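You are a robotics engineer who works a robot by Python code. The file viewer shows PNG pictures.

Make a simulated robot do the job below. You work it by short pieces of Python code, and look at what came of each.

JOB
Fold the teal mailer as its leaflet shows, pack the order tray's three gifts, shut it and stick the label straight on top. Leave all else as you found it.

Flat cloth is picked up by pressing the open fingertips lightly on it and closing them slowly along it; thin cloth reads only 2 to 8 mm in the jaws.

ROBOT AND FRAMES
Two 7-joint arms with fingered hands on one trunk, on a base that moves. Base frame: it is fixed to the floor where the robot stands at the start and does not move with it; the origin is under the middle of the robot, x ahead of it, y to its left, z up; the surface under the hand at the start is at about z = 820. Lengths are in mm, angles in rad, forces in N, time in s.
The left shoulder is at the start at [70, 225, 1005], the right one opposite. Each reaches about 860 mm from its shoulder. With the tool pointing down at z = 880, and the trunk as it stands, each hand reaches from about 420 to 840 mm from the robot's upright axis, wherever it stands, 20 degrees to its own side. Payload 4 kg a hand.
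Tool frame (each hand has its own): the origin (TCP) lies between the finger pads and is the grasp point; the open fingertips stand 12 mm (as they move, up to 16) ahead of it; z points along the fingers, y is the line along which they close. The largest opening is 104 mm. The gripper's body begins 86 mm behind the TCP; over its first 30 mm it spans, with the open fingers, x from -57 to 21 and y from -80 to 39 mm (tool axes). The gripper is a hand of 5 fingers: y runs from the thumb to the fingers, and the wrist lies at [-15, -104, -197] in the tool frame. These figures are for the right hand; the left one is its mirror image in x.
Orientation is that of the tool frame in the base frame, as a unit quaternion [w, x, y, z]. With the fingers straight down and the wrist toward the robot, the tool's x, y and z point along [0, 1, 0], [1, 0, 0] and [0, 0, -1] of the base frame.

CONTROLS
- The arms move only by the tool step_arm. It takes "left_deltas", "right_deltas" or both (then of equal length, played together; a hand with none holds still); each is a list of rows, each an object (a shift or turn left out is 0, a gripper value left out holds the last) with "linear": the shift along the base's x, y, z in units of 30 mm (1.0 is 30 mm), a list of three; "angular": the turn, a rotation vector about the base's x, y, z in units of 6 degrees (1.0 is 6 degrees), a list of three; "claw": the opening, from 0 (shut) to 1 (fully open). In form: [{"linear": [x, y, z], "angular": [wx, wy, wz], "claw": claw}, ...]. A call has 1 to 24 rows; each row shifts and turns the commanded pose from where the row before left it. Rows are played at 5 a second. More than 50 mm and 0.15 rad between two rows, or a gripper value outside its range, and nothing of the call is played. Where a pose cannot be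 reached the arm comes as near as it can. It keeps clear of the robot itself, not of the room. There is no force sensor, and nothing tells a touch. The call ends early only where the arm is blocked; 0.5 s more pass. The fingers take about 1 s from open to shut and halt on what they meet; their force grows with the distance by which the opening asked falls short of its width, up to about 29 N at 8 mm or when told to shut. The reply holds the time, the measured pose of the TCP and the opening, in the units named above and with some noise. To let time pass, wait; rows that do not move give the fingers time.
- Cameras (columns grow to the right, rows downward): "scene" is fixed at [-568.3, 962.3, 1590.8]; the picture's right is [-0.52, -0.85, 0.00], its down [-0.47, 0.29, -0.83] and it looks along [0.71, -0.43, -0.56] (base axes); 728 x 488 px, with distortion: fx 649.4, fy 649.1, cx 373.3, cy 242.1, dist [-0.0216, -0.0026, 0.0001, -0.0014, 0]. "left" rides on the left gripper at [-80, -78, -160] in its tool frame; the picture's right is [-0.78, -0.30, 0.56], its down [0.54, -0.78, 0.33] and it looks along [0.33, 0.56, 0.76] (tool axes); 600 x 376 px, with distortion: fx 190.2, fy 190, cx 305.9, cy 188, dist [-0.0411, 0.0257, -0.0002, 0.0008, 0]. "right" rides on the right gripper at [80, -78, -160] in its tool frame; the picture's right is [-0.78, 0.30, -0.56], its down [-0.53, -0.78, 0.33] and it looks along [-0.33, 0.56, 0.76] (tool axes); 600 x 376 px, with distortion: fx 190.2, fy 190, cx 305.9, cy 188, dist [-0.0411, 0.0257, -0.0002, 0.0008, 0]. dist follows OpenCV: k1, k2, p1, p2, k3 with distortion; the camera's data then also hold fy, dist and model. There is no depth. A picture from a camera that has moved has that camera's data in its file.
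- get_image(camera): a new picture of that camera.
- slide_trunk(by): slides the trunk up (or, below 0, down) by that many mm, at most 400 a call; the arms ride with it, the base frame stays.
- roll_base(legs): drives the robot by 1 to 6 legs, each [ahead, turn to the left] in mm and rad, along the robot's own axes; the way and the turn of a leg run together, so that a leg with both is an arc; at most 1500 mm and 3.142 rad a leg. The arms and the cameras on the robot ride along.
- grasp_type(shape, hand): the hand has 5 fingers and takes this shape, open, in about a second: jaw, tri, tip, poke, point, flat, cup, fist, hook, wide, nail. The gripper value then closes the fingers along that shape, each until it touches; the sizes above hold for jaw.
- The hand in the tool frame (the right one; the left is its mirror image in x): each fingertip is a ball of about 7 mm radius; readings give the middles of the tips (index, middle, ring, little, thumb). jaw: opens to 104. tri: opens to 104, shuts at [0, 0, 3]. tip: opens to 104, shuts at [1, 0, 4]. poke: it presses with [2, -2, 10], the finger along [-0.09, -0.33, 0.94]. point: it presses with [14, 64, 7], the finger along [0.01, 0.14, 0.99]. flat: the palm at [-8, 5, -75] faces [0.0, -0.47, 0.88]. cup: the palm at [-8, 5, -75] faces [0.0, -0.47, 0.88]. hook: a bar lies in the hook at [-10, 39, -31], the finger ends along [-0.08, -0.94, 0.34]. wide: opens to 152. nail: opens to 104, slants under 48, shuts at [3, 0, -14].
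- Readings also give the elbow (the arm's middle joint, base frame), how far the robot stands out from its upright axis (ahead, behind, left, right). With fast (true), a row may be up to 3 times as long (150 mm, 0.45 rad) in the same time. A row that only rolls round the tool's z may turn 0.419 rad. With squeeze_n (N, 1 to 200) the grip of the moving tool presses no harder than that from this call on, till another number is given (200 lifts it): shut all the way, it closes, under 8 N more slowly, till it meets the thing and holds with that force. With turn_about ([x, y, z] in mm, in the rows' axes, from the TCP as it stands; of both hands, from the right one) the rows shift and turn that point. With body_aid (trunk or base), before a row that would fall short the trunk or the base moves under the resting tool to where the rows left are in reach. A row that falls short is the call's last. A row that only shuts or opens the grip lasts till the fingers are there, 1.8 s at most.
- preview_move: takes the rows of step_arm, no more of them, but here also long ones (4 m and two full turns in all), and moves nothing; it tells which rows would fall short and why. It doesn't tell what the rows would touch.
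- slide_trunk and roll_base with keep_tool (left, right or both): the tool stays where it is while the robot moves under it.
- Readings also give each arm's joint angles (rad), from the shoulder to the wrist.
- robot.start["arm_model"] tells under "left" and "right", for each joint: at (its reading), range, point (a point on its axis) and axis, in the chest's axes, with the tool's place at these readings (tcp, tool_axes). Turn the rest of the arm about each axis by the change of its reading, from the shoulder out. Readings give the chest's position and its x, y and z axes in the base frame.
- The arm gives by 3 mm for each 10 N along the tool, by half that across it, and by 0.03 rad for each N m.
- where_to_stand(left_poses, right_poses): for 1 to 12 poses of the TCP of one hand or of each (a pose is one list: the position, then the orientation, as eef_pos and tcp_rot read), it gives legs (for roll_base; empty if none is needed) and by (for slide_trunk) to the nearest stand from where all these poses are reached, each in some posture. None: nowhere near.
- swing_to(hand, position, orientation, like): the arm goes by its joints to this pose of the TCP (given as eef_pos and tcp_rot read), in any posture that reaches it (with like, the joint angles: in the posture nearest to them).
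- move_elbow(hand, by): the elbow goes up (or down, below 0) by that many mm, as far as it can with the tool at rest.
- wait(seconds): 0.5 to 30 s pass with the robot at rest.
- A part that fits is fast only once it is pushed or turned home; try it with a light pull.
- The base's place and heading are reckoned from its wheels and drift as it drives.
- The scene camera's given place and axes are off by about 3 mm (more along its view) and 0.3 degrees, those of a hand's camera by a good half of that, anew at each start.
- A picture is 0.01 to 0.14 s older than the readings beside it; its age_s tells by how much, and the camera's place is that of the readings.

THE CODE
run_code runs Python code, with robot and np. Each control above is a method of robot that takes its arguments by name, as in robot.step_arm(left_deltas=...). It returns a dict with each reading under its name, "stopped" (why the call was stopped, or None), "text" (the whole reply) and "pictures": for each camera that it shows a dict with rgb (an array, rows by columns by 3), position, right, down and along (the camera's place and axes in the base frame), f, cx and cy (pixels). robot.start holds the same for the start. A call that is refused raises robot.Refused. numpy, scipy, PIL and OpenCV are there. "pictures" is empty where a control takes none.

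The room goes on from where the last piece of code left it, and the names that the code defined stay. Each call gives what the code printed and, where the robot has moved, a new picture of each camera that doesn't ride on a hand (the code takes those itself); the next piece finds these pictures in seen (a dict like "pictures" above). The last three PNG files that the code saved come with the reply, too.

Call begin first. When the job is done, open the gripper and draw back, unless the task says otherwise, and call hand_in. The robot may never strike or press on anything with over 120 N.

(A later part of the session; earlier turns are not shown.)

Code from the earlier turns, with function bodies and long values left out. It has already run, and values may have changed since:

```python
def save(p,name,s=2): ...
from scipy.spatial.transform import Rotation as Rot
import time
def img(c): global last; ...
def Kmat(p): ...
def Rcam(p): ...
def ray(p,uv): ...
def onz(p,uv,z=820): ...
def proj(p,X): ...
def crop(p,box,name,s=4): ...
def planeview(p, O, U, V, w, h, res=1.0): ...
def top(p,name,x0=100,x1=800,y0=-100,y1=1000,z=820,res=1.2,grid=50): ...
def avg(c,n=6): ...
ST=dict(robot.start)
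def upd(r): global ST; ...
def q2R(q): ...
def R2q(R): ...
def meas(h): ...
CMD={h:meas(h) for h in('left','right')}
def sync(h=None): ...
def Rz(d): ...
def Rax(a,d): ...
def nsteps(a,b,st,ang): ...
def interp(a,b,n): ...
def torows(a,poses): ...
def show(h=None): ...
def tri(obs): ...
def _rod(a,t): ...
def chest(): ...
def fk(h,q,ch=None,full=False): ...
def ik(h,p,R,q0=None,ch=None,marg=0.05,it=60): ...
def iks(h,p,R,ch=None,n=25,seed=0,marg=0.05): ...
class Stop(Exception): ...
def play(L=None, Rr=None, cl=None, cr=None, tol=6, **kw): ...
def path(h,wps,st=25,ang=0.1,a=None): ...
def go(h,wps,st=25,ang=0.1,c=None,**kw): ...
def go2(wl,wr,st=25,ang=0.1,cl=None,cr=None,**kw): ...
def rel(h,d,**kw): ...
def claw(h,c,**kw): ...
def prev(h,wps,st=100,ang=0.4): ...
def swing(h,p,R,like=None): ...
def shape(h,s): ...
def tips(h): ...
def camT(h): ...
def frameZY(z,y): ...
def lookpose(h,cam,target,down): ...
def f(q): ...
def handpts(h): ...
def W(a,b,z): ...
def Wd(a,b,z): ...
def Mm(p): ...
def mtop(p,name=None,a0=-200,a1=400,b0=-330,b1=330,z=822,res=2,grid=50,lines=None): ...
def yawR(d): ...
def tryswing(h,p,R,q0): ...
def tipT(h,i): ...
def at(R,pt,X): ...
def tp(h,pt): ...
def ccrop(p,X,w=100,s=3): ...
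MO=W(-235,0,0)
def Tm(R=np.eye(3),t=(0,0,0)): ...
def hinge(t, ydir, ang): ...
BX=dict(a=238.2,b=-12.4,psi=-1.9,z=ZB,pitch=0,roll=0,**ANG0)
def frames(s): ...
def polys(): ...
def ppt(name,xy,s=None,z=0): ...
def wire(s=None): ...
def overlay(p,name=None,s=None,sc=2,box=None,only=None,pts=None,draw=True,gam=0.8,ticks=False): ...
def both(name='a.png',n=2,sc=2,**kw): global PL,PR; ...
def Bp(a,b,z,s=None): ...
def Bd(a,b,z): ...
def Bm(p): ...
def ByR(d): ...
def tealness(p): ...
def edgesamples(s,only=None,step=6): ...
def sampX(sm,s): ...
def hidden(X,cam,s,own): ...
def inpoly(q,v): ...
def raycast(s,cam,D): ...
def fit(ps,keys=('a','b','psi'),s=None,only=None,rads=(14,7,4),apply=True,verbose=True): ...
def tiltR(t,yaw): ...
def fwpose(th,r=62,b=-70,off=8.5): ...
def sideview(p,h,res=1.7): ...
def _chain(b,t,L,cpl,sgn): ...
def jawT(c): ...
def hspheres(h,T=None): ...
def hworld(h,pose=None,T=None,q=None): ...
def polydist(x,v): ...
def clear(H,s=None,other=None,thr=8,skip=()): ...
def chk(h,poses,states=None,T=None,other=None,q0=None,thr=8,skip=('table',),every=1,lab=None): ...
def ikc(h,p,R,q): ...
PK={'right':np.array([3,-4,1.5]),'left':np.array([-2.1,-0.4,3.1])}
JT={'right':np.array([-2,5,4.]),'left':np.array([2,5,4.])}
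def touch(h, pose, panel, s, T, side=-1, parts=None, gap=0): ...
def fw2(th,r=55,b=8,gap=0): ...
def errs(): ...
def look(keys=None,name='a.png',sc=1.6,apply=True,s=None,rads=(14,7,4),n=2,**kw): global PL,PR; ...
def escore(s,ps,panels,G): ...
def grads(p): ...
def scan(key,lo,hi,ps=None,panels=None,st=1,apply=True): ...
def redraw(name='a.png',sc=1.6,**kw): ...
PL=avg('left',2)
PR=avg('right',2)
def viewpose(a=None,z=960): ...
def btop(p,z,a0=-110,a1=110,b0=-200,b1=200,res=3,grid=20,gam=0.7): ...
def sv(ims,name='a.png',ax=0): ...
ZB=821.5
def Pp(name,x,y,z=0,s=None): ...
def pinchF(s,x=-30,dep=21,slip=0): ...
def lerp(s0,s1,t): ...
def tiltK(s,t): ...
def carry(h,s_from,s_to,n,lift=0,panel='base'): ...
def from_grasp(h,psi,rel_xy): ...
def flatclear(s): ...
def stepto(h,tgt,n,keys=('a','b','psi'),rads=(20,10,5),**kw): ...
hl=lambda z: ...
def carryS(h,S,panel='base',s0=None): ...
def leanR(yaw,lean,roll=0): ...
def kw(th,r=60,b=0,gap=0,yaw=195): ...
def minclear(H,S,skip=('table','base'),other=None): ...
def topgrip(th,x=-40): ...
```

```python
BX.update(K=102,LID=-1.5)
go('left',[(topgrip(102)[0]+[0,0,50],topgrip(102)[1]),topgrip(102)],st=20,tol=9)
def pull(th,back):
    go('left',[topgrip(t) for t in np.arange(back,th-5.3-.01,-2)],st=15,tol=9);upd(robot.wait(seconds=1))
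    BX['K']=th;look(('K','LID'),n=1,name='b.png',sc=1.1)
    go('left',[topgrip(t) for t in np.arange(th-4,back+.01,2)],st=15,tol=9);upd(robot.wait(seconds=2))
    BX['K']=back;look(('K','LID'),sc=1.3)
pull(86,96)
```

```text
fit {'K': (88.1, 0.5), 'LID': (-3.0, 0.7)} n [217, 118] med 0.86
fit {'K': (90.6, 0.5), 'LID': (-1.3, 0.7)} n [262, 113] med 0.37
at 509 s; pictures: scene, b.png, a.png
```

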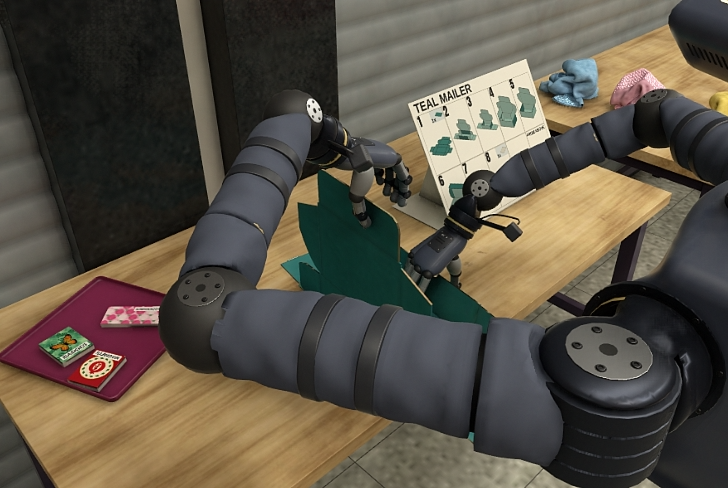

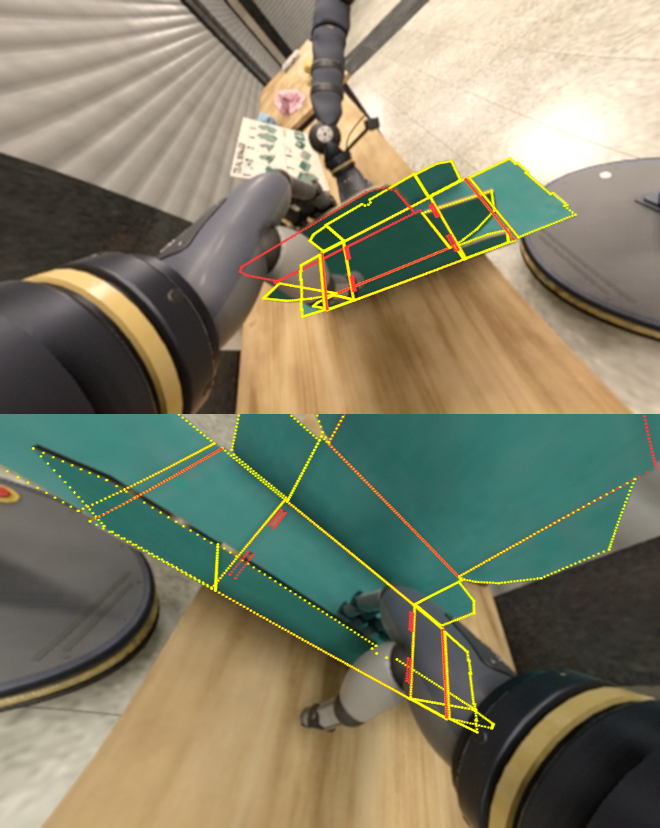

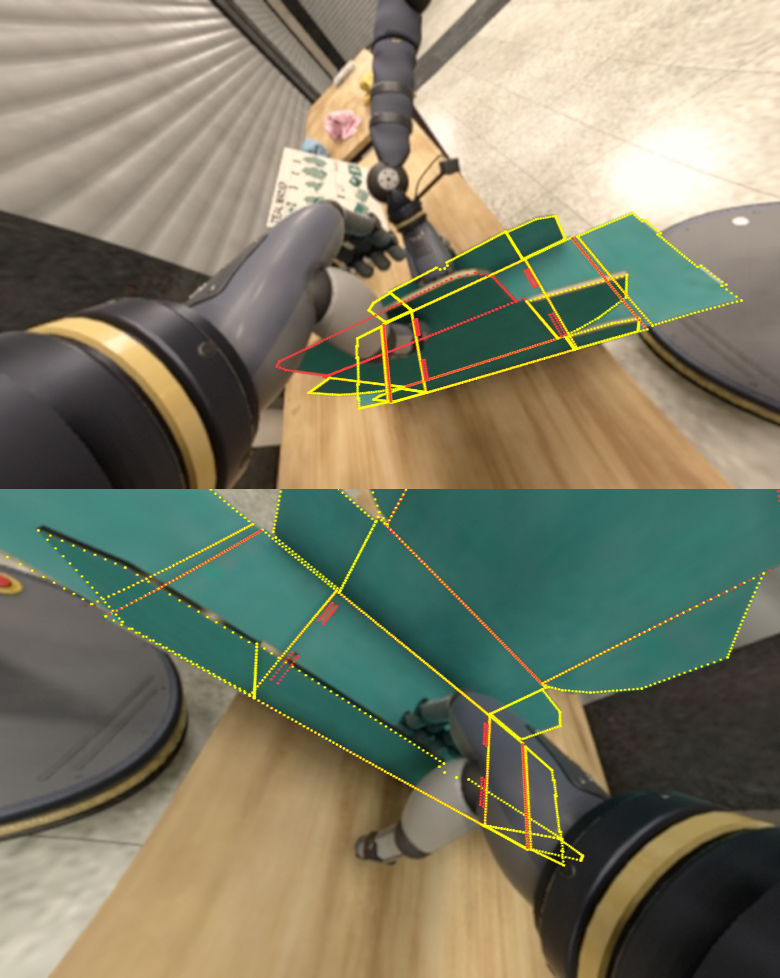

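```python
go('left',[topgrip(90)],st=10,tol=9);upd(robot.wait(seconds=1))
go('left',[CMD['left'][0]+[0,0,60],(W(60,220,1150),leanR(200,0))],st=20,tol=9);upd(robot.wait(seconds=3))
look(('a','b','psi','K','LID','F'),sc=1.3);
```

```text
fit {'a': (138.0, 0.3), 'b': (-37.7, 0.2), 'psi': (81.9, 0.1), 'K': (90.1, 0.6), 'LID': (-1.0, 0.9), 'F': (76.8, 0.8)} n [196, 113] med 0.14
at 517 s; pictures: scene, a.png
```

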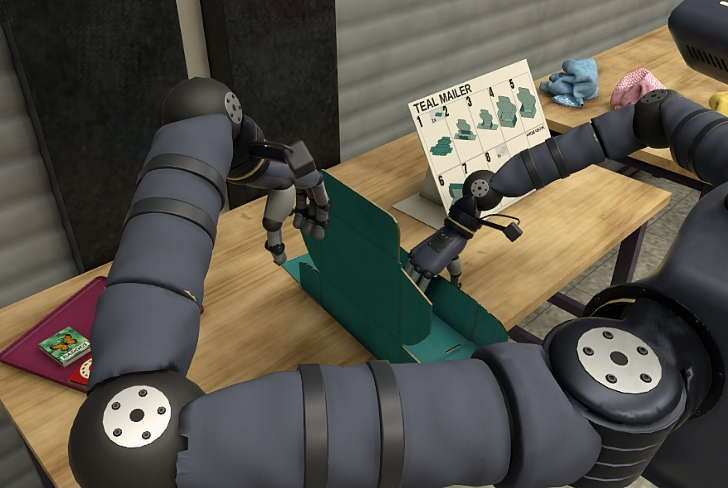

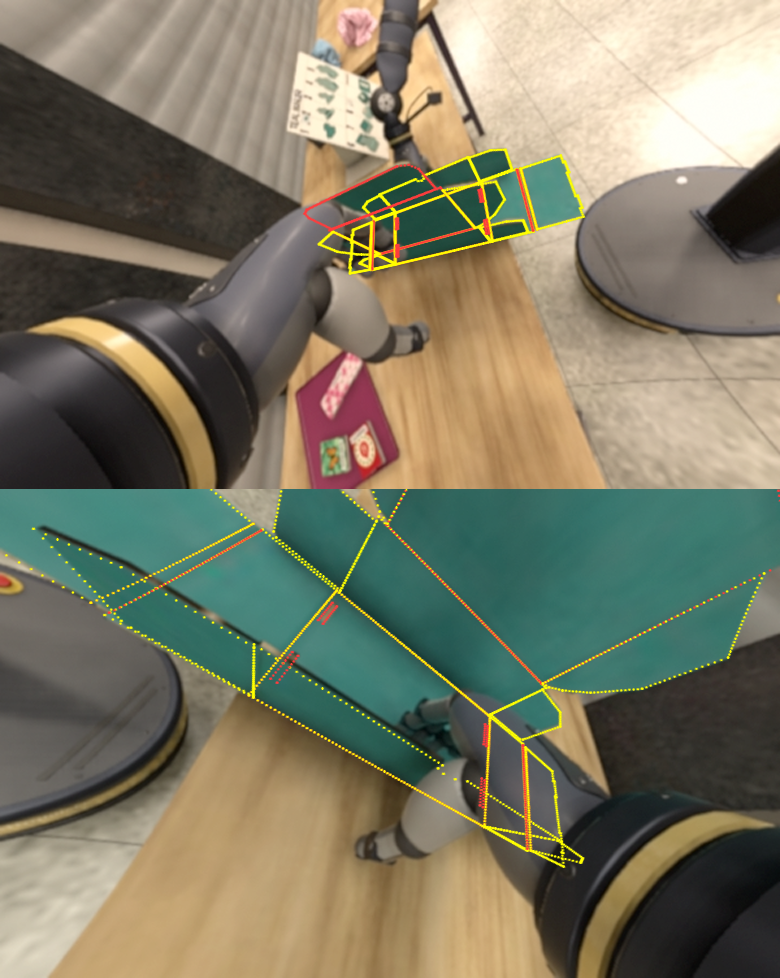

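```python
BX.update(K=90,LID=-1,F=77.5)
go('left',[(W(0,300,1100),yawR(-45))],st=25,tol=9)
P0=pinchF(BX,x=0);P0=pinchF(BX,x=-25)
go('right',[Bp(-90,8,850),(Bp(-89,5,872),None),P0],st=10,tol=12);claw('right',0.3);print(ST['right_grip_width'],Bm(tips('right')))
claw('right',0,squeeze_n=22,tol=9);upd(robot.wait(seconds=0.5));print(Bm(tips('right')),ST['right_grip_width'],errs())
rel('right',[0,0,2],tol=9)
look(('a','b','psi','K'),sc=1.2)
def stepto(h,tgt,n,keys=('a','b','psi','K'),rads=(25,12,5),panel='base'):
    P=carry(h,BX,tgt,n);play(**{('L' if h=='left' else 'Rr'):P},tol=9)
    g=Bm(meas(h)[0]) ;BX.update(tgt)
    look(keys,sc=1.2,rads=rads,n=1);print('  clear',flatclear(BX),'hand yaw',round(np.degrees(np.arctan2(*(Mm(MO+CMD[h][1][:,0])[[0,1]]*[-1,1]))),1))
for a,b,d in ((130,-25,-8),(125,-10,-10),(120,0,-12)):
    stepto('right',dict(BX,a=a,b=b,psi=BX['psi']+d),10)
show('right')
```

```text
31.1 [[ -64.   -20.3  871.6]
 [ -63.4  -36.   870.7]
 [ -64.5  -54.4  874. ]
 [ -64.2  -69.4  887.5]
 [-109.9  -26.2  861.4]]
[[-80.3 -17.5 866.6]
 [-82.2 -38.1 868.2]
 [-82.4 -53.9 871.4]
 [-87.4 -68.1 882.4]
 [-93.5 -24.7 866. ]] 0.1 [[3.4, -1.5, 0.0], [1.5, 0.3, -2.8]]
fit {'a': (143.9, 0.3), 'b': (-38.0, 0.2), 'psi': (76.9, 0.1), 'K': (89.3, 0.1)} n [303, 209] med 0.85
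fit {'a': (131.3, 0.3), 'b': (-23.2, 0.2), 'psi': (68.1, 0.1), 'K': (89.9, 0.1)} n [312, 201] med 0.72
  clear (223, 124) hand yaw 73.9
fit {'a': (124.5, 0.2), 'b': (-12.1, 0.2), 'psi': (59.3, 0.1), 'K': (90.3, 0.1)} n [335, 179] med 1.25
  clear (238, 101) hand yaw 63.9
fit {'a': (121.2, 0.2), 'b': (1.5, 0.2), 'psi': (46.1, 0.1), 'K': (91.2, 0.1)} n [352, 202] med 0.62
  clear (250, 74) hand yaw 51.9
right pos [128.3 406.9 872.9] err [ 2.5  1.5 -1.9] rerr [ 0.3 -0.1  0. ] grip 0.1 elbow [28.2, 72.0, 1276.1] q [1.862, 0.578, -2.562, 1.92, -0.565, -0.253, 2.309]
at 533 s; pictures: scene, a.png
```

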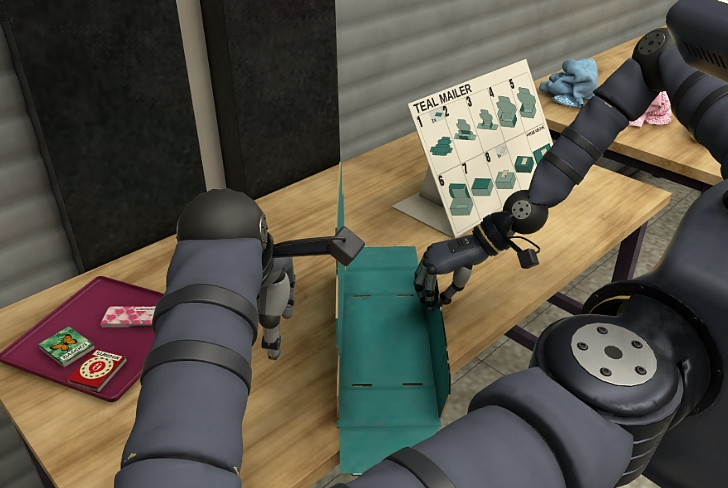

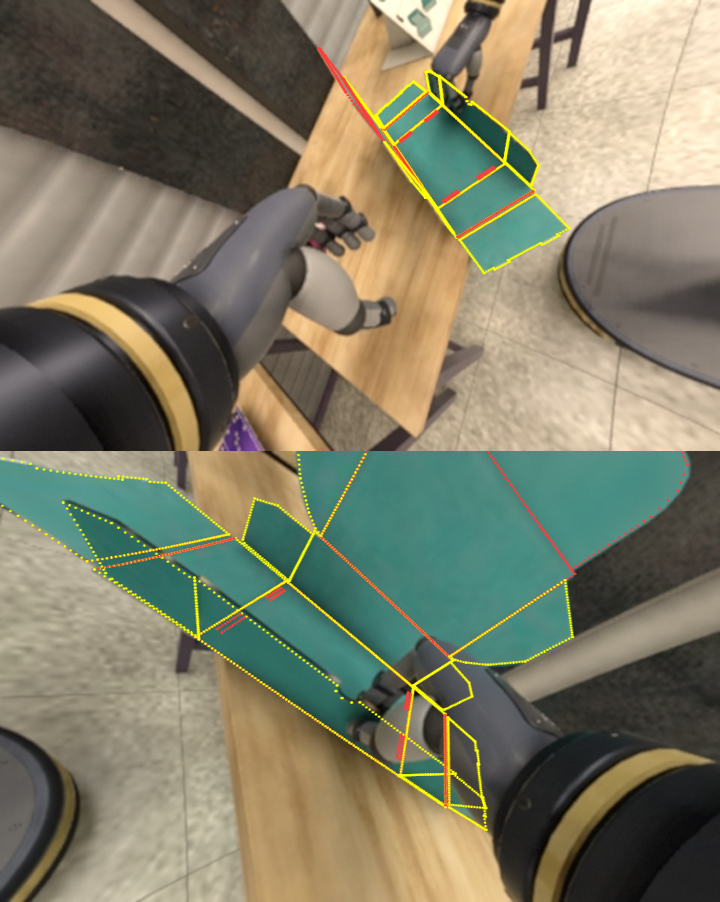

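```python
r=upd(robot.move_elbow(hand='right',by=-140));show('right')
for a,b,d in ((120,5,-15),(125,5,-15)):
    stepto('right',dict(BX,a=a,b=b,psi=BX['psi']+d),10)
stepto('right',dict(BX,a=135,b=5,psi=0),10)
show('right');redraw(sc=1.4)
```

```text
right pos [128.2 406.7 872.4] err [ 2.4  1.3 -2.4] rerr [0.2 0.  0.1] grip 0.1 elbow [-21.8, -12.2, 1132.3] q [1.234, 0.883, -1.693, 1.922, 0.946, -0.449, 0.358]
fit {'a': (116.9, 0.2), 'b': (5.4, 0.3), 'psi': (31.4, 0.1), 'K': (92.3, 0.1)} n [266, 203] med 0.85
  clear (256, 56) hand yaw 36.9
fit {'a': (126.3, 0.2), 'b': (5.6, 0.2), 'psi': (16.2, 0.1), 'K': (92.4, 0.1)} n [318, 188] med 0.59
  clear (213, 59) hand yaw 21.9
fit {'a': (133.3, 0.1), 'b': (7.9, 0.2), 'psi': (1.6, 0.1), 'K': (93.1, 0.1)} n [304, 201] med 0.37
  clear (142, 53) hand yaw 5.7
right pos [ 85.  453.2 872.9] err [ 2.2 -0.2 -1.9] rerr [ 0.  -0.1  0. ] grip 0.1 elbow [-34.1, 87.8, 1011.3] q [0.813, 0.518, -1.384, 2.115, 0.061, -1.494, 1.319]
at 543 s; pictures: scene, a.png
```

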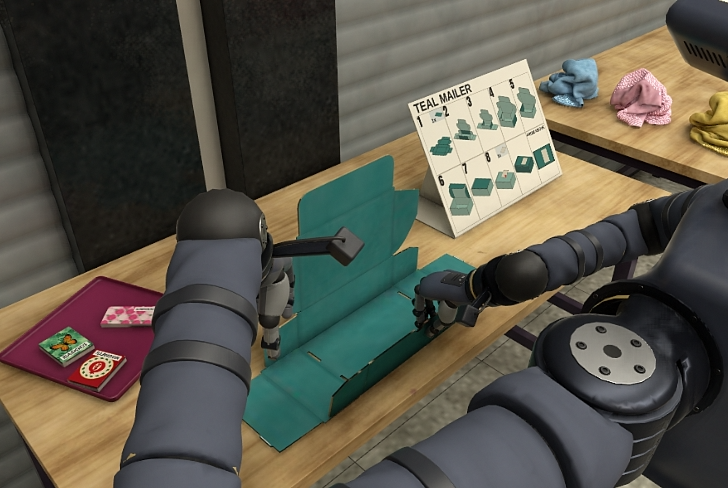

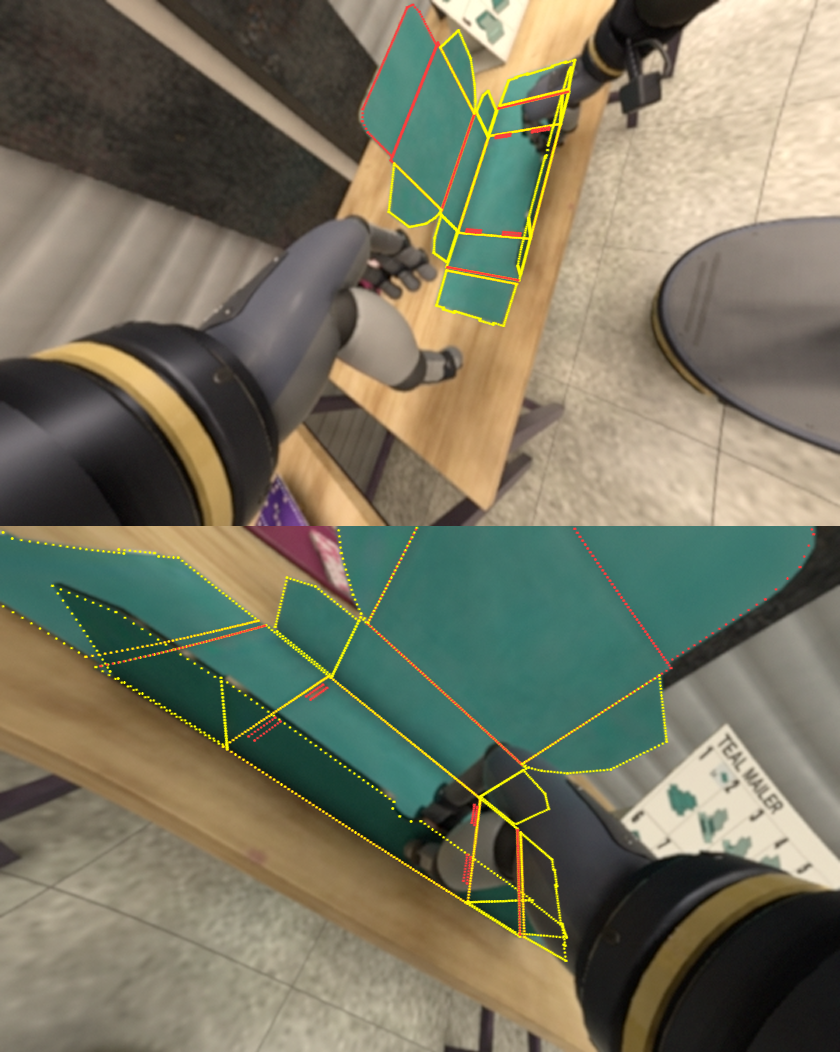

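```python
claw('right',0.4,squeeze_n=200);upd(robot.wait(seconds=0.5));print(ST['right_grip_width']);assert ST['right_grip_width']>30
go('right',[CMD['right'][0]-CMD['right'][1][:,2]*45,(Bp(-110,-90,925),tiltR(20,0))],st=15,tol=9)
look(('a','b','psi','K','LID','F'),sc=1.2)
def fw2(th,r=55,b=8,gap=0):
    c,s=np.cos(np.radians(th)),np.sin(np.radians(th))
    return touch('right',at(tiltR(np.interp(th,[35,90,140],[80,55,35]),0),JT['right'],Bp(-76-r*c-9*s,b,ZB+r*s-9*c)),'F',dict(BX,F=th),jawT(0.04),gap=gap)
HR=hworld('right',fw2(140),jawT(0.04))
res=[]
for a in (5,12,20,28):
  for yaw in (-90,-80,-70,-55):
    for lean in (0,):
      for c in (0.3,0.6):
        ps=(Bp(a,0,835),leanR(yaw,lean));H=hworld('left',ps,jawT(c))
        res.append((minclear(H,[dict(BX,F=140)],other=HR),a,yaw,c,list(clear(H,dict(BX,F=140),HR,skip=('table','base')).items())[:3]))
res.sort(key=lambda x:-x[0])
for x in res[:6]:print(x)
```

```text
41.5
fit {'a': (134.0, 0.1), 'b': (6.3, 0.3), 'psi': (1.1, 0.1), 'K': (93.3, 0.4), 'LID': (-0.9, 0.6), 'F': (70.1, 0.2)} n [422, 181] med 0.32
(4, 5, -80, 0.3, [('Tm-F', 4), ('Tp-F', 4), ('palm-LID', 6)])
(2, 5, -80, 0.6, [('Tm-F', 2), ('Tp-F', 5), ('palm-LID', 6)])
(-1, 5, -90, 0.3, [('wrist-LID', -1), ('wrist-DL', -1), ('wrist-T', 1)])
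(-1, 5, -90, 0.6, [('wrist-LID', -1), ('wrist-DL', -1), ('wrist-T', 1)])
(-1, 12, -80, 0.3, [('palm-LID', -1), ('Lm-K', 1), ('Lp-K', 1)])
(-1, 12, -80, 0.6, [('palm-LID', -1), ('Lm-K', 0), ('Lp-K', 0)])
at 547 s; pictures: scene, a.png
```

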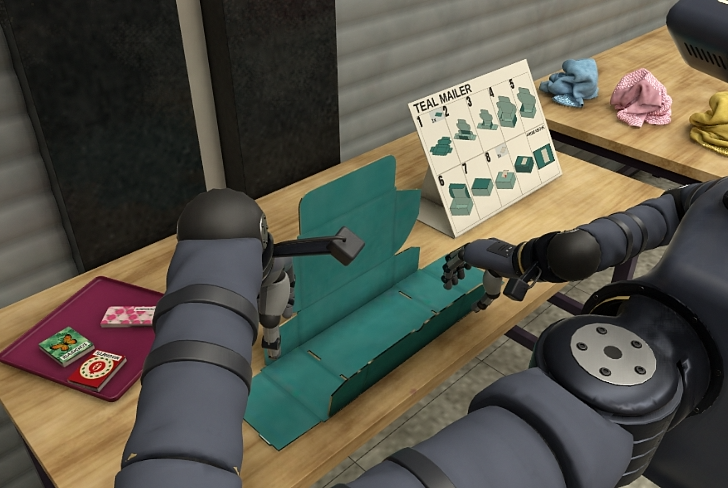

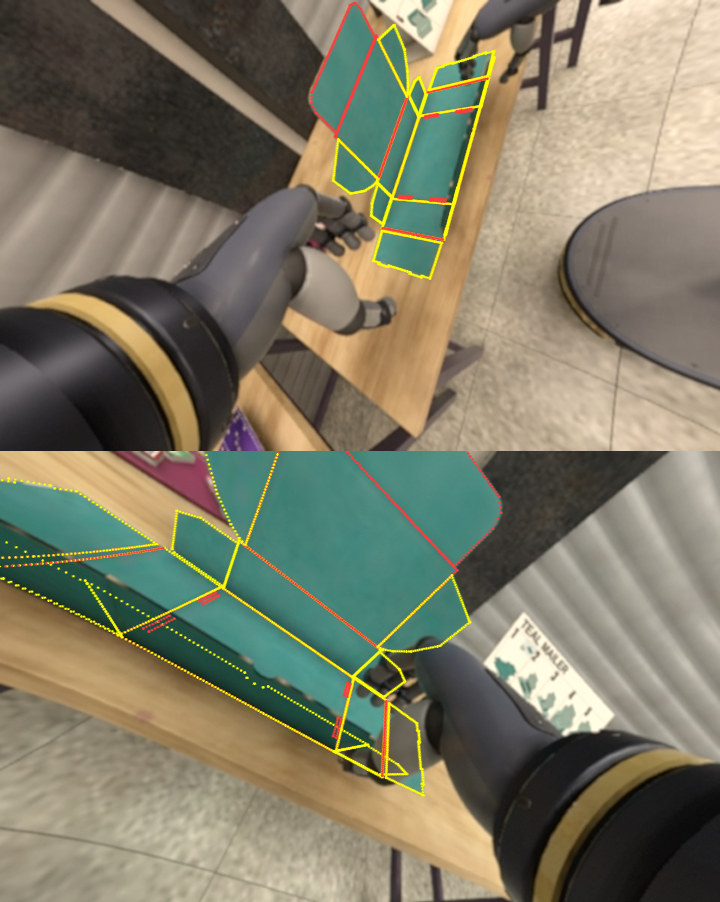

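```python
scan('F',70,95,panels=['F','FL','FR'],ps=[PR])
wl=[(Bp(-25,80,960),leanR(-70,0)),(Bp(-10,10,930),leanR(-78,0)),(Bp(-5,5,860),leanR(-80,0)),Bp(5,5,840)]
chk('left',path('left',wl),T=jawT(0.4),every=3,thr=12)
go('left',wl,st=20,tol=9,c=0.4);go('left',[Bp(5,5,828)],st=4,tol=12)
claw('right',0.06);upd(robot.wait(seconds=0.5));print(ST['right_fingertips'],ST['right_grip_width'])
p0=fw2(72,gap=6)
go('right',[(Bp(-140,-40,900),tiltR(45,0)),p0],st=20,tol=9)
play(Rr=[fw2(t) for t in list(range(76,140,4))+[140]],tol=12);print(errs());upd(robot.wait(seconds=2))
BX['F']=135;look(None,name='b.png',sc=1.2);scan('F',120,145,ps=[PL],panels=['F','FL','FR'])
play(Rr=[fw2(t) for t in range(134,70,-6)],tol=12);upd(robot.wait(seconds=2))
look(None);scan('F',78,110,ps=[PL],panels=['F','FL','FR']);redraw(sc=1.3)
```

```text
scan F [(80.0, 4.19), (70.0, 0.8), (91.0, 0.56)]
0 ik 0.0 mg 0.31 {}
3 ik 0.0 mg 0.36 {}
6 ik 0.0 mg 0.46 {}
9 ik 0.0 mg 0.61 {}
12 ik 0.0 mg 0.78 {}
15 ik 0.0 mg 0.91 {}
18 ik 0.0 mg 0.85 {}
19 ik 0.0 mg 0.82 {'Tt-base': 6, 'Mt-base': 6, 'It-base': 6, 'palm-LID': 6, 'Lm-K': 8, 'Lp-K': 8, 'Lp-LID': 8}
[[6.3, 9.5, 4.4], [-11.4, 9.7, 4.1], [-27.3, 11.1, 0.3], [-41.7, 13.4, -12.0], [0.9, -10.6, 3.3]] 5.0
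[[2.7, -3.4, 6.9], [-0.6, 1.7, 0.5]]
scan F [(134.0, 0.13), (145.0, 0.05), (121.0, 0.02)]
scan F [(105.0, 3.91), (89.0, 2.54), (78.0, 0.0)]
at 569 s; pictures: scene, b.png, a.png
```

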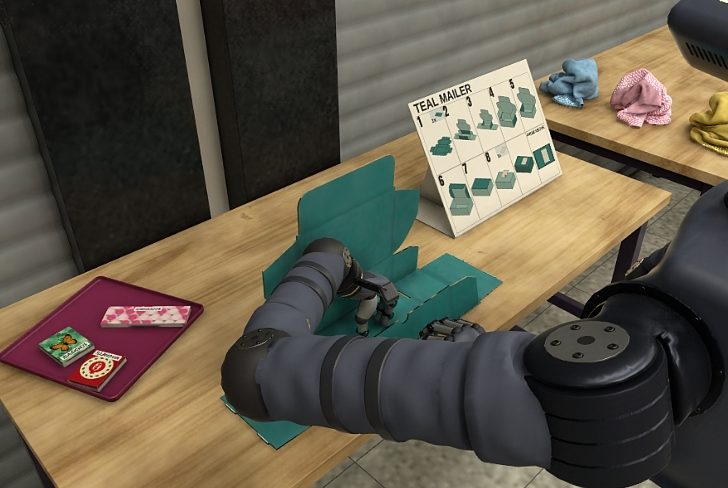

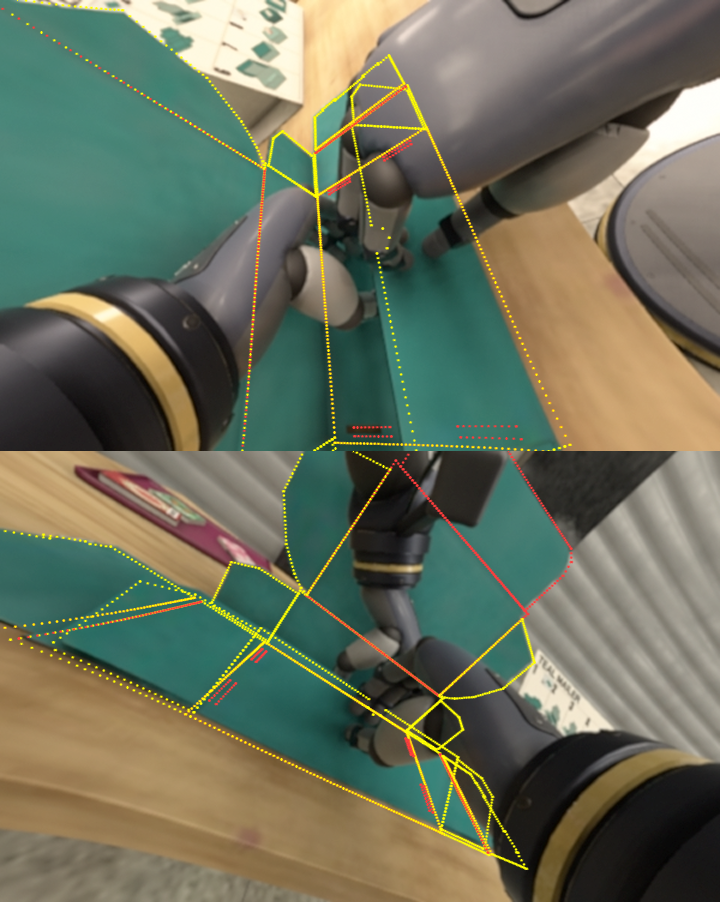

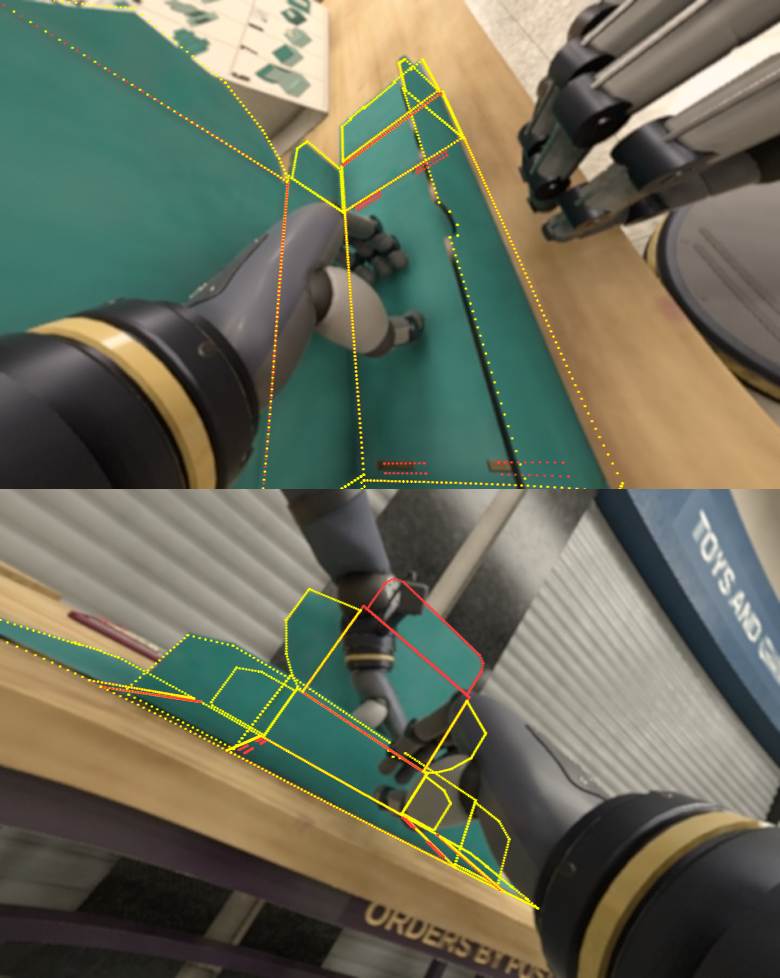

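```python
fit([PL,PR],keys=('a','b','psi'),rads=(7,4),only=['SL','SR','IL','IR','KL','KR','DL','DR','T'],apply=False)
BX['F']=104
def strad(th,x=-82,gap=0): 
    s=dict(BX,F=th);return (Pp('F',x,57,0,s),tiltR(8,8))
wr=[(Bp(-135,-70,905),tiltR(30,0)),(strad(104)[0]+[0,0,48],strad(104)[1]),strad(104)]
chk('right',path('right',wr),T=jawT(0.3),other=hworld('left'),every=2,thr=10)
go('right',wr[:2],st=20,tol=9,c=0.3);upd(robot.wait(seconds=0.5));assert ST['right_grip_width']>25
go('right',wr[2:],st=12,tol=6)
def pullF(th,back):
    off=np.degrees((ST['right_grip_width']/2-1.25)/60)
    go('right',[strad(t) for t in np.linspace(BX['F'],th-off,8)],st=15,tol=9);upd(robot.wait(seconds=1))
    look(None);scan('F',th-10,th+10,ps=[PL],panels=['FL'])
    go('right',[strad(t) for t in np.linspace(th-off,back,5)],st=15,tol=9);upd(robot.wait(seconds=2))
    look(None);scan('F',th-5,110,ps=[PL],panels=['FL','F']);redraw(sc=1.3)
pullF(80,92)
```

```text
fit {'a': (137.8, 0.6), 'b': (4.5, 0.5), 'psi': (1.2, 0.2)} n [98, 84] med 0.68
0 ik 0.0 mg 0.56 {}
2 ik 0.0 mg 0.38 {}
4 ik 0.0 mg 0.21 {}
6 ik 0.0 mg 0.16 {}
8 ik 0.0 mg 0.22 {}
10 ik 0.0 mg 0.35 {}
12 ik 0.0 mg 0.42 {}
scan F [(70.0, 0.0), (71.0, 0.0), (72.0, 0.0)]
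scan F [(95.0, 3.25), (89.0, 3.09), (110.0, 0.27)]
at 580 s; pictures: scene, a.png
```

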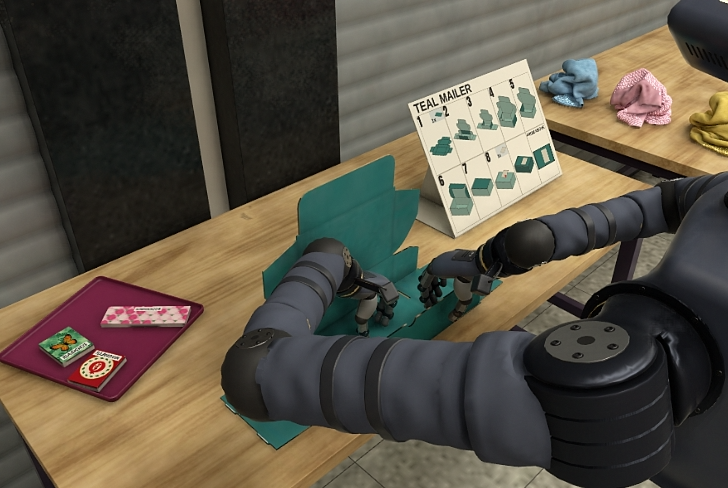

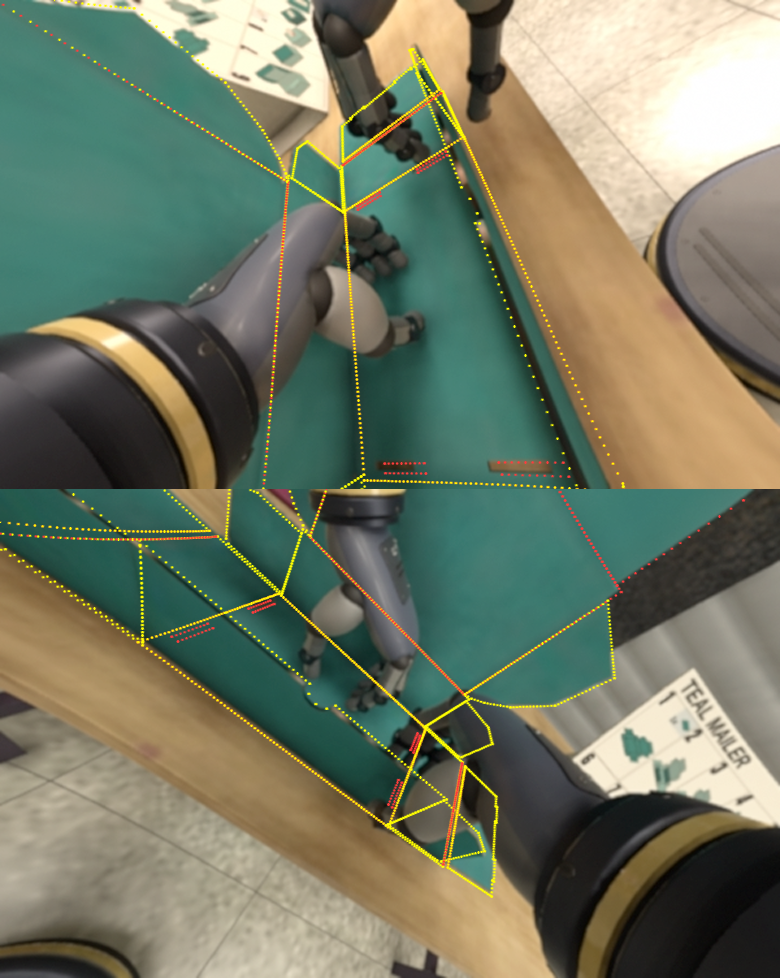

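```python
BX.update(a=135.5,F=93)
pullF(74,88)
go('right',[CMD['right'][0]+[0,0,50],(Bp(-90,-150,940),tiltR(10,15))],st=20,tol=9)
go('left',[Bp(-5,5,860),(Bp(-12,10,930),leanR(-78,0)),(Bp(-30,150,960),leanR(-40,0))],st=20,tol=12)
go2([(Bp(-10,215,960),ByR(-20))],[(Bp(-10,-215,960),ByR(20))],st=25,tol=9)
look(('a','b','psi','K','LID'),sc=1.3)
sv([btop(p,z,a0=-100,a1=100,res=2.5) for z in (898,) for p in (PL,PR)],'b.png')
```

```text
scan F [(64.0, 0.0), (65.0, 0.0), (66.0, 0.0)]
scan F [(91.0, 3.15), (69.0, 0.0), (70.0, 0.0)]
fit {'a': (137.5, 0.1), 'b': (6.2, 0.2), 'psi': (0.9, 0.1), 'K': (93.3, 0.4), 'LID': (-0.4, 0.6)} n [203, 160] med 0.45
at 593 s; pictures: scene, a.png, b.png
```

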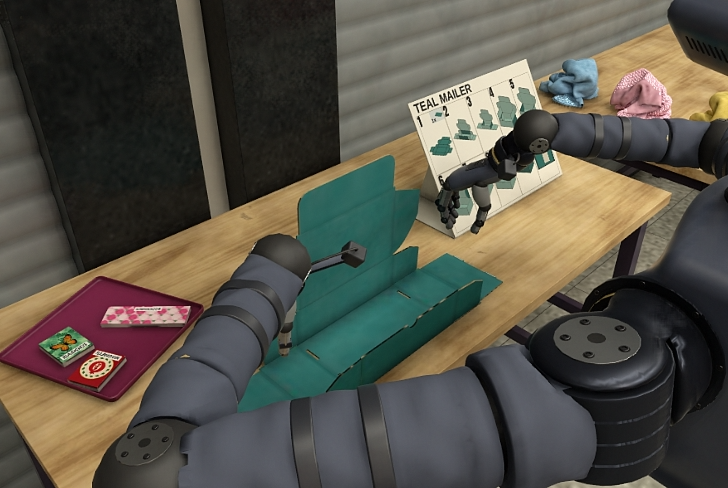

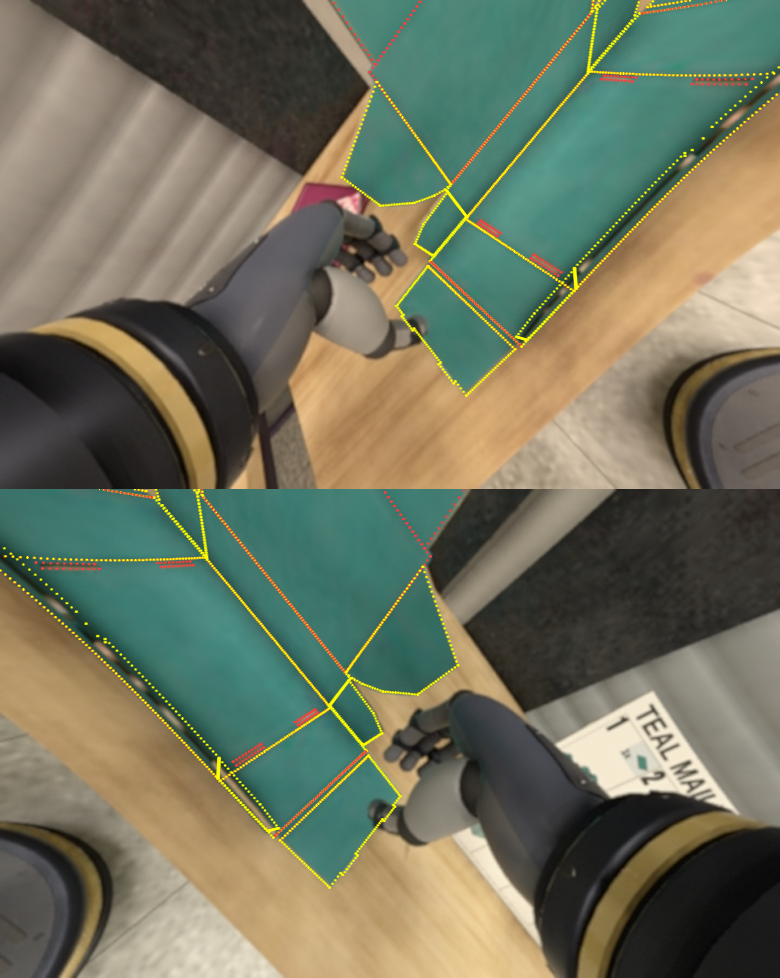

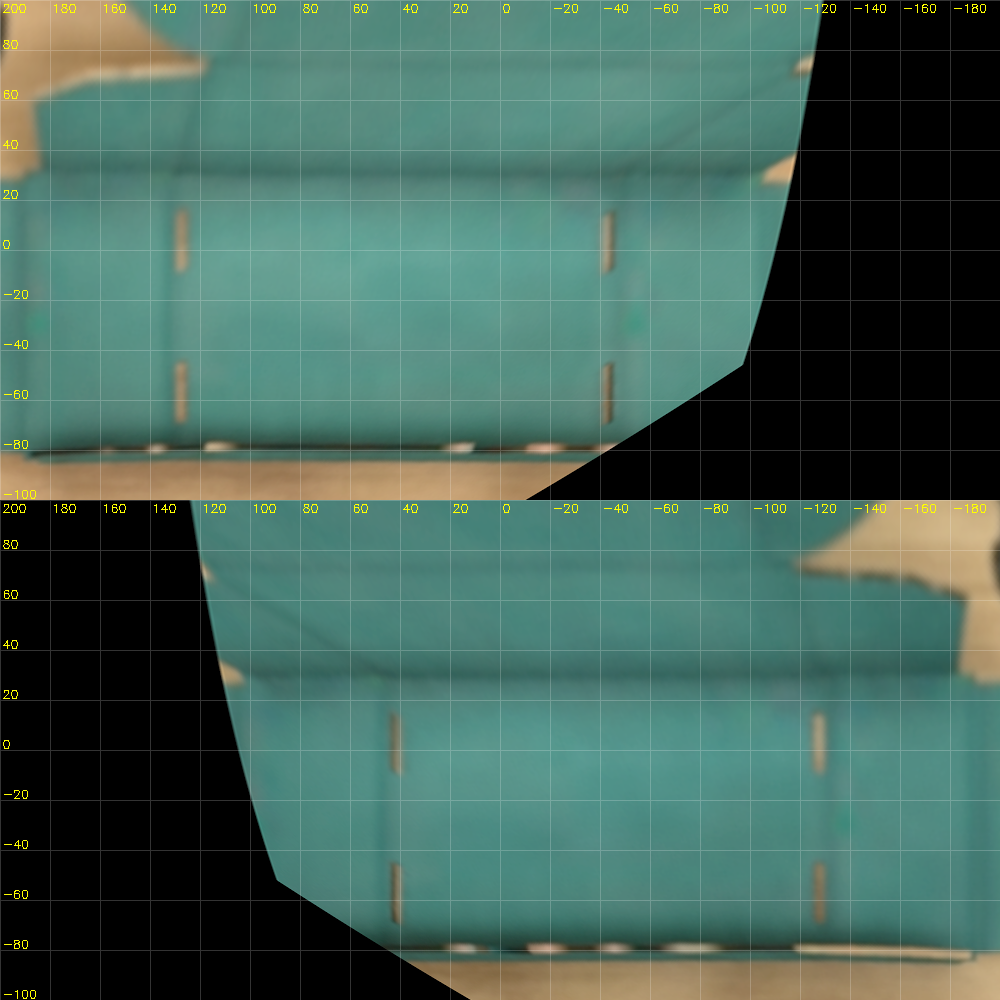

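```python
BX.update(F=88)
ESG={'FL':-1,'FR':1,'KL':1,'KR':-1}
def mclear(H,s,other=None,skip=(),thr=25):
    c=clear(H,s,other,thr=thr,skip=skip);return min(list(c.values())+[thr])
def dp(cands,costs,w=0.004):
    n=len(cands);acc=np.array(costs[0],float);bp=[]
    for i in range(1,n):
        A=Rot.from_matrix([c[1] for c in cands[i-1]]).as_quat();B=Rot.from_matrix([c[1] for c in cands[i]]).as_quat()
        ang=np.degrees(2*np.arccos(np.clip(np.abs(A@B.T),0,1)));M=acc[:,None]+w*ang**2
        bp.append(M.argmin(0));acc=M.min(0)+np.array(costs[i])
    j=int(acc.argmin());idx=[j]
    for b in bp[::-1]: j=int(b[j]);idx.append(j)
    return idx[::-1]
def earplan(h,ear,other,phis=(-8,15,35,55,75,95,115,138),hh=38,r=56):
    g=1 if h=='left' else -1
    grid=[(g*y,l) for y in range(-135,31,15) for l in (0,15,30,45)]
    C=[];K=[]
    for ph in phis:
        s=dict(BX,**{ear:ph});X=Pp(ear,ESG[ear]*hh,r,-9,s);cs=[];ks=[]
        for y,l in grid:
            ps=at(leanR(y,l),PK[h],X);H=hworld(h,ps,'poke')
            c=clear(H,s,other,thr=14,skip=(('It',ear),));m=min([v+(9 if k=='Im-'+ear else 0) for k,v in c.items()]+[14])
            cs.append(ps);ks.append((14-m)**2*0.1+(max(0,-g*y-90)/15)**2*0.5)
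        C.append(cs);K.append(ks)
    idx=dp(C,K);print(ear,[(grid[j],round(K[i][j],1)) for i,j in enumerate(idx)])
    Y=[grid[j][0] for j in idx];L=[grid[j][1] for j in idx]
    return lambda ph,off=9,dh=0:at(leanR(np.interp(ph,phis,Y),np.interp(ph,phis,L)),PK[h],Pp(ear,ESG[ear]*(hh+dh),r,-off,dict(BX,**{ear:ph})))
PK={'right':np.array([3,-4,1.5]),'left':np.array([-2.1,0.3,2.9])}
holdR=(Bp(-8,-50,835),leanR(55,0));HR=hworld('right',holdR,jawT(0.6));print(clear(HR,thr=15,skip=('table','base')))
t=time.time()
eFL=earplan('left','FL',HR);BX['FL']=92;eKL=earplan('left','KL',HR);BX['FL']=0
eKL2=earplan('left','KL',HR);BX['KL']=92;eFL2=earplan('left','FL',HR);BX['KL']=0;print(time.time()-t)
```

```text
{'Lm-K': 12, 'Lp-K': 12, 'Lt-K': 13}
FL [((-15, 45), 12.1), ((-30, 45), 12.1), ((-45, 45), 12.1), ((-60, 45), 10.0), ((-75, 45), 10.0), ((-90, 45), 10.0), ((-105, 45), 10.5), ((-105, 45), 12.6)]
KL [((-120, 45), 12.0), ((-120, 45), 10.1), ((-105, 45), 8.6), ((-105, 45), 8.6), ((-90, 45), 10.0), ((-75, 45), 10.0), ((-75, 45), 14.4), ((-60, 45), 28.9)]
KL [((-120, 45), 12.0), ((-120, 45), 10.1), ((-105, 45), 8.6), ((-105, 45), 8.6), ((-90, 45), 10.0), ((-75, 45), 10.0), ((-60, 45), 12.1), ((-45, 45), 12.1)]
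FL [((-15, 45), 12.1), ((-30, 45), 12.1), ((-45, 45), 12.1), ((-60, 45), 10.0), ((-75, 45), 10.0), ((-90, 45), 10.0), ((-90, 45), 12.1), ((-90, 45), 14.4)]
6.236004829406738
at 593 s; pictures: none, as the robot has not moved
```

```python
phs=[-12,0,20,40,60,80,100,120,138]
q=chk('left',[eKL2(p) for p in phs],[dict(BX,KL=max(p,0)) for p in phs],T='poke',other=HR,lab=phs,thr=12,skip=())
q=chk('left',[eFL2(p) for p in phs],[dict(BX,KL=92,FL=max(p,0)) for p in phs],T='poke',other=HR,lab=phs,thr=12,skip=(),q0=q)
```

```text
-12 ik 105.4 mg 0.05 {'Im-KL': 10, 'It-KL': 11}
0 ik 96.5 mg 0.05 {'It-KL': -1, 'Im-KL': -1, 'Ip-KL': 4, 'Tm-KL': 8, 'Tt-KL': 9}
20 ik 73.4 mg 0.05 {'Im-KL': -1, 'It-KL': -1, 'Ip-KL': 5}
40 ik 34.8 mg 0.05 {'Im-KL': -2, 'It-KL': -1, 'Ip-KL': 5, 'Mm-KL': 11, 'Mp-KL': 11}
60 ik 4.6 mg 0.05 {'Im-KL': -2, 'It-KL': -1, 'Ip-KL': 5, 'Mm-KL': 9, 'Mp-KL': 9}
80 ik 42.1 mg 0.05 {'It-KL': -2, 'Im-KL': -2, 'Ip-KL': 4, 'Mm-KL': 7, 'Mp-KL': 7}
100 ik 85.5 mg 0.05 {'It-KL': -2, 'Im-KL': -2, 'Ip-KL': 4, 'fore-table': 4, 'Mm-KL': 6, 'Mp-KL': 6}
120 ik 122.6 mg 0.05 {'fore-table': -27, 'It-KL': -2, 'Im-KL': -2, 'fore-IL': 1, 'Ip-KL': 3, 'Mm-KL': 4, 'Mp-KL': 4}
138 ik 146.8 mg 0.05 {'fore-table': -42, 'fore-IL': -28, 'It-KL': -2, 'Im-KL': -2, 'wrist-FL': 3, 'Mm-KL': 3, 'Ip-KL': 3}
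-12 ik 253.8 mg 0.05 {'Im-FL': 9, 'It-FL': 10}
0 ik 244.9 mg 0.05 {'Im-FL': -2, 'It-FL': -1, 'Mm-FL': 3, 'Ip-FL': 3, 'Mp-FL': 3}
20 ik 215.3 mg 0.05 {'fore-table': -31, 'It-FL': -2, 'Im-FL': -2, 'Ip-FL': 3, 'Mm-FL': 4, 'Mp-FL': 4}
40 ik 175.1 mg 0.05 {'fore-table': -43, 'It-FL': -2, 'Im-FL': -2, 'Ip-FL': 3, 'Mm-FL': 5, 'Mp-FL': 5}
60 ik 133.0 mg 0.05 {'fore-table': -33, 'It-FL': -2, 'Im-FL': -2, 'Ip-FL': 4, 'Mm-FL': 6, 'Mp-FL': 6}
80 ik 92.7 mg 0.05 {'It-FL': -2, 'Im-FL': -2, 'fore-table': 3, 'Ip-FL': 4, 'Mm-FL': 7, 'Mp-FL': 7}
100 ik 65.2 mg 0.05 {'It-FL': -2, 'Im-FL': -2, 'Ip-FL': 4, 'Mm-FL': 9, 'Mp-FL': 9, 'Rm-KL': 11, 'Rp-KL': 11}
120 ik 69.7 mg 0.05 {'It-FL': -2, 'Im-FL': -2, 'Ip-FL': 3, 'Rm-KL': 3, 'Lm-KL': 4, 'Rp-KL': 4, 'Lp-KL': 4}
138 ik 76.9 mg 0.05 {'Im-FL': -2, 'It-FL': -1, 'Ip-FL': 2, 'Lm-KL': 3, 'Rm-KL': 4, 'Rt-KL': 5, 'Lt-KL': 5}
at 593 s; pictures: none, as the robot has not moved
```

```python
shape('left','poke');shape('right','poke');upd(robot.wait(seconds=1));print(ST['left_fingertips'],ST['right_fingertips'])
iL=tipT('left',0);iR=tipT('right',0);RL=leanR(-15,10);RR=leanR(15,10)
wl=[at(RL,iL,Bp(0,245,930)),at(RL,iL,Bp(92,245,900)),at(RL,iL,Bp(92,245,836))];wr=[at(RR,iR,Bp(0,-235,930)),at(RR,iR,Bp(92,-235,900)),at(RR,iR,Bp(92,-235,836))]
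chk('left',path('left',wl),every=3,thr=20);chk('right',path('right',wr),every=3,thr=20);
```

```text
left poke [[-2.4, 3.8, 3.2], [9.0, -2.8, -45.1], [25.0, -7.1, -51.1], [39.2, -9.0, -55.9], [-11.4, 1.9, -38.3]] 0.0
right poke [[1.8, 6.3, 4.9], [-9.2, -2.8, -43.5], [-24.6, -7.6, -50.7], [-38.3, -7.6, -56.3], [10.8, 0.7, -39.7]] 0.0
[[-1.6, 0.8, 3.4], [9.0, -3.5, -47.0], [24.8, -6.5, -55.3], [37.1, -8.9, -62.4], [-5.8, -3.3, -40.5]] [[3.3, 0.2, 3.3], [-8.6, -3.3, -46.7], [-25.2, -6.9, -54.7], [-37.0, -9.3, -62.3], [6.6, -3.2, -40.9]]
0 ik 0.0 mg 0.47 {}
3 ik 0.0 mg 0.65 {}
6 ik 0.0 mg 0.89 {}
8 ik 0.0 mg 0.96 {'It-IL': 16}
0 ik 0.0 mg 0.59 {}
3 ik 0.0 mg 0.77 {}
6 ik 0.0 mg 1.02 {}
8 ik 0.0 mg 1.1 {'It-IR': 16, 'palm-leaflet': 19, 'Lm-leaflet': 19, 'Lp-leaflet': 19}
at 598 s; pictures: scene
```

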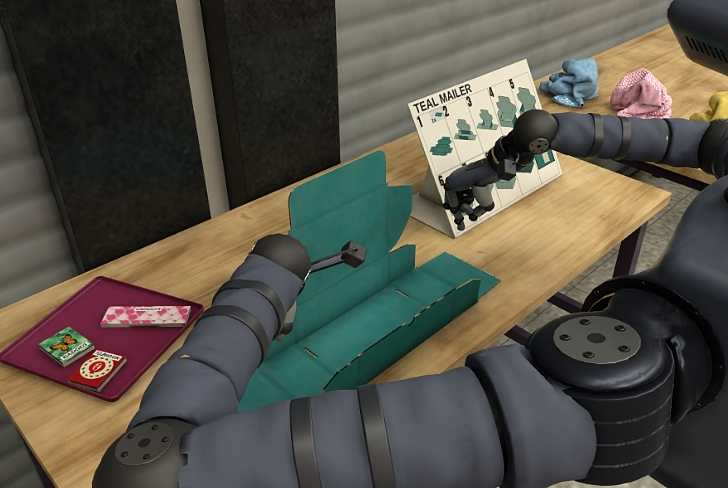

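```python
look(('a','b','psi','K','LID','DL','DR'),sc=1.3,rads=(20,10,5))
sv([btop(p,z,a0=-100,a1=100,res=2.5) for z in (898,) for p in (PL,PR)],'b.png')
```

```text
fit {'a': (143.3, 0.1), 'b': (5.6, 0.2), 'psi': (0.7, 0.1), 'K': (89.0, 0.5), 'LID': (0.0, 0.8), 'DL': (2.4, 1.2), 'DR': (2.9, 1.3)} n [209, 194] med 0.37
at 598 s; pictures: a.png, b.png
```

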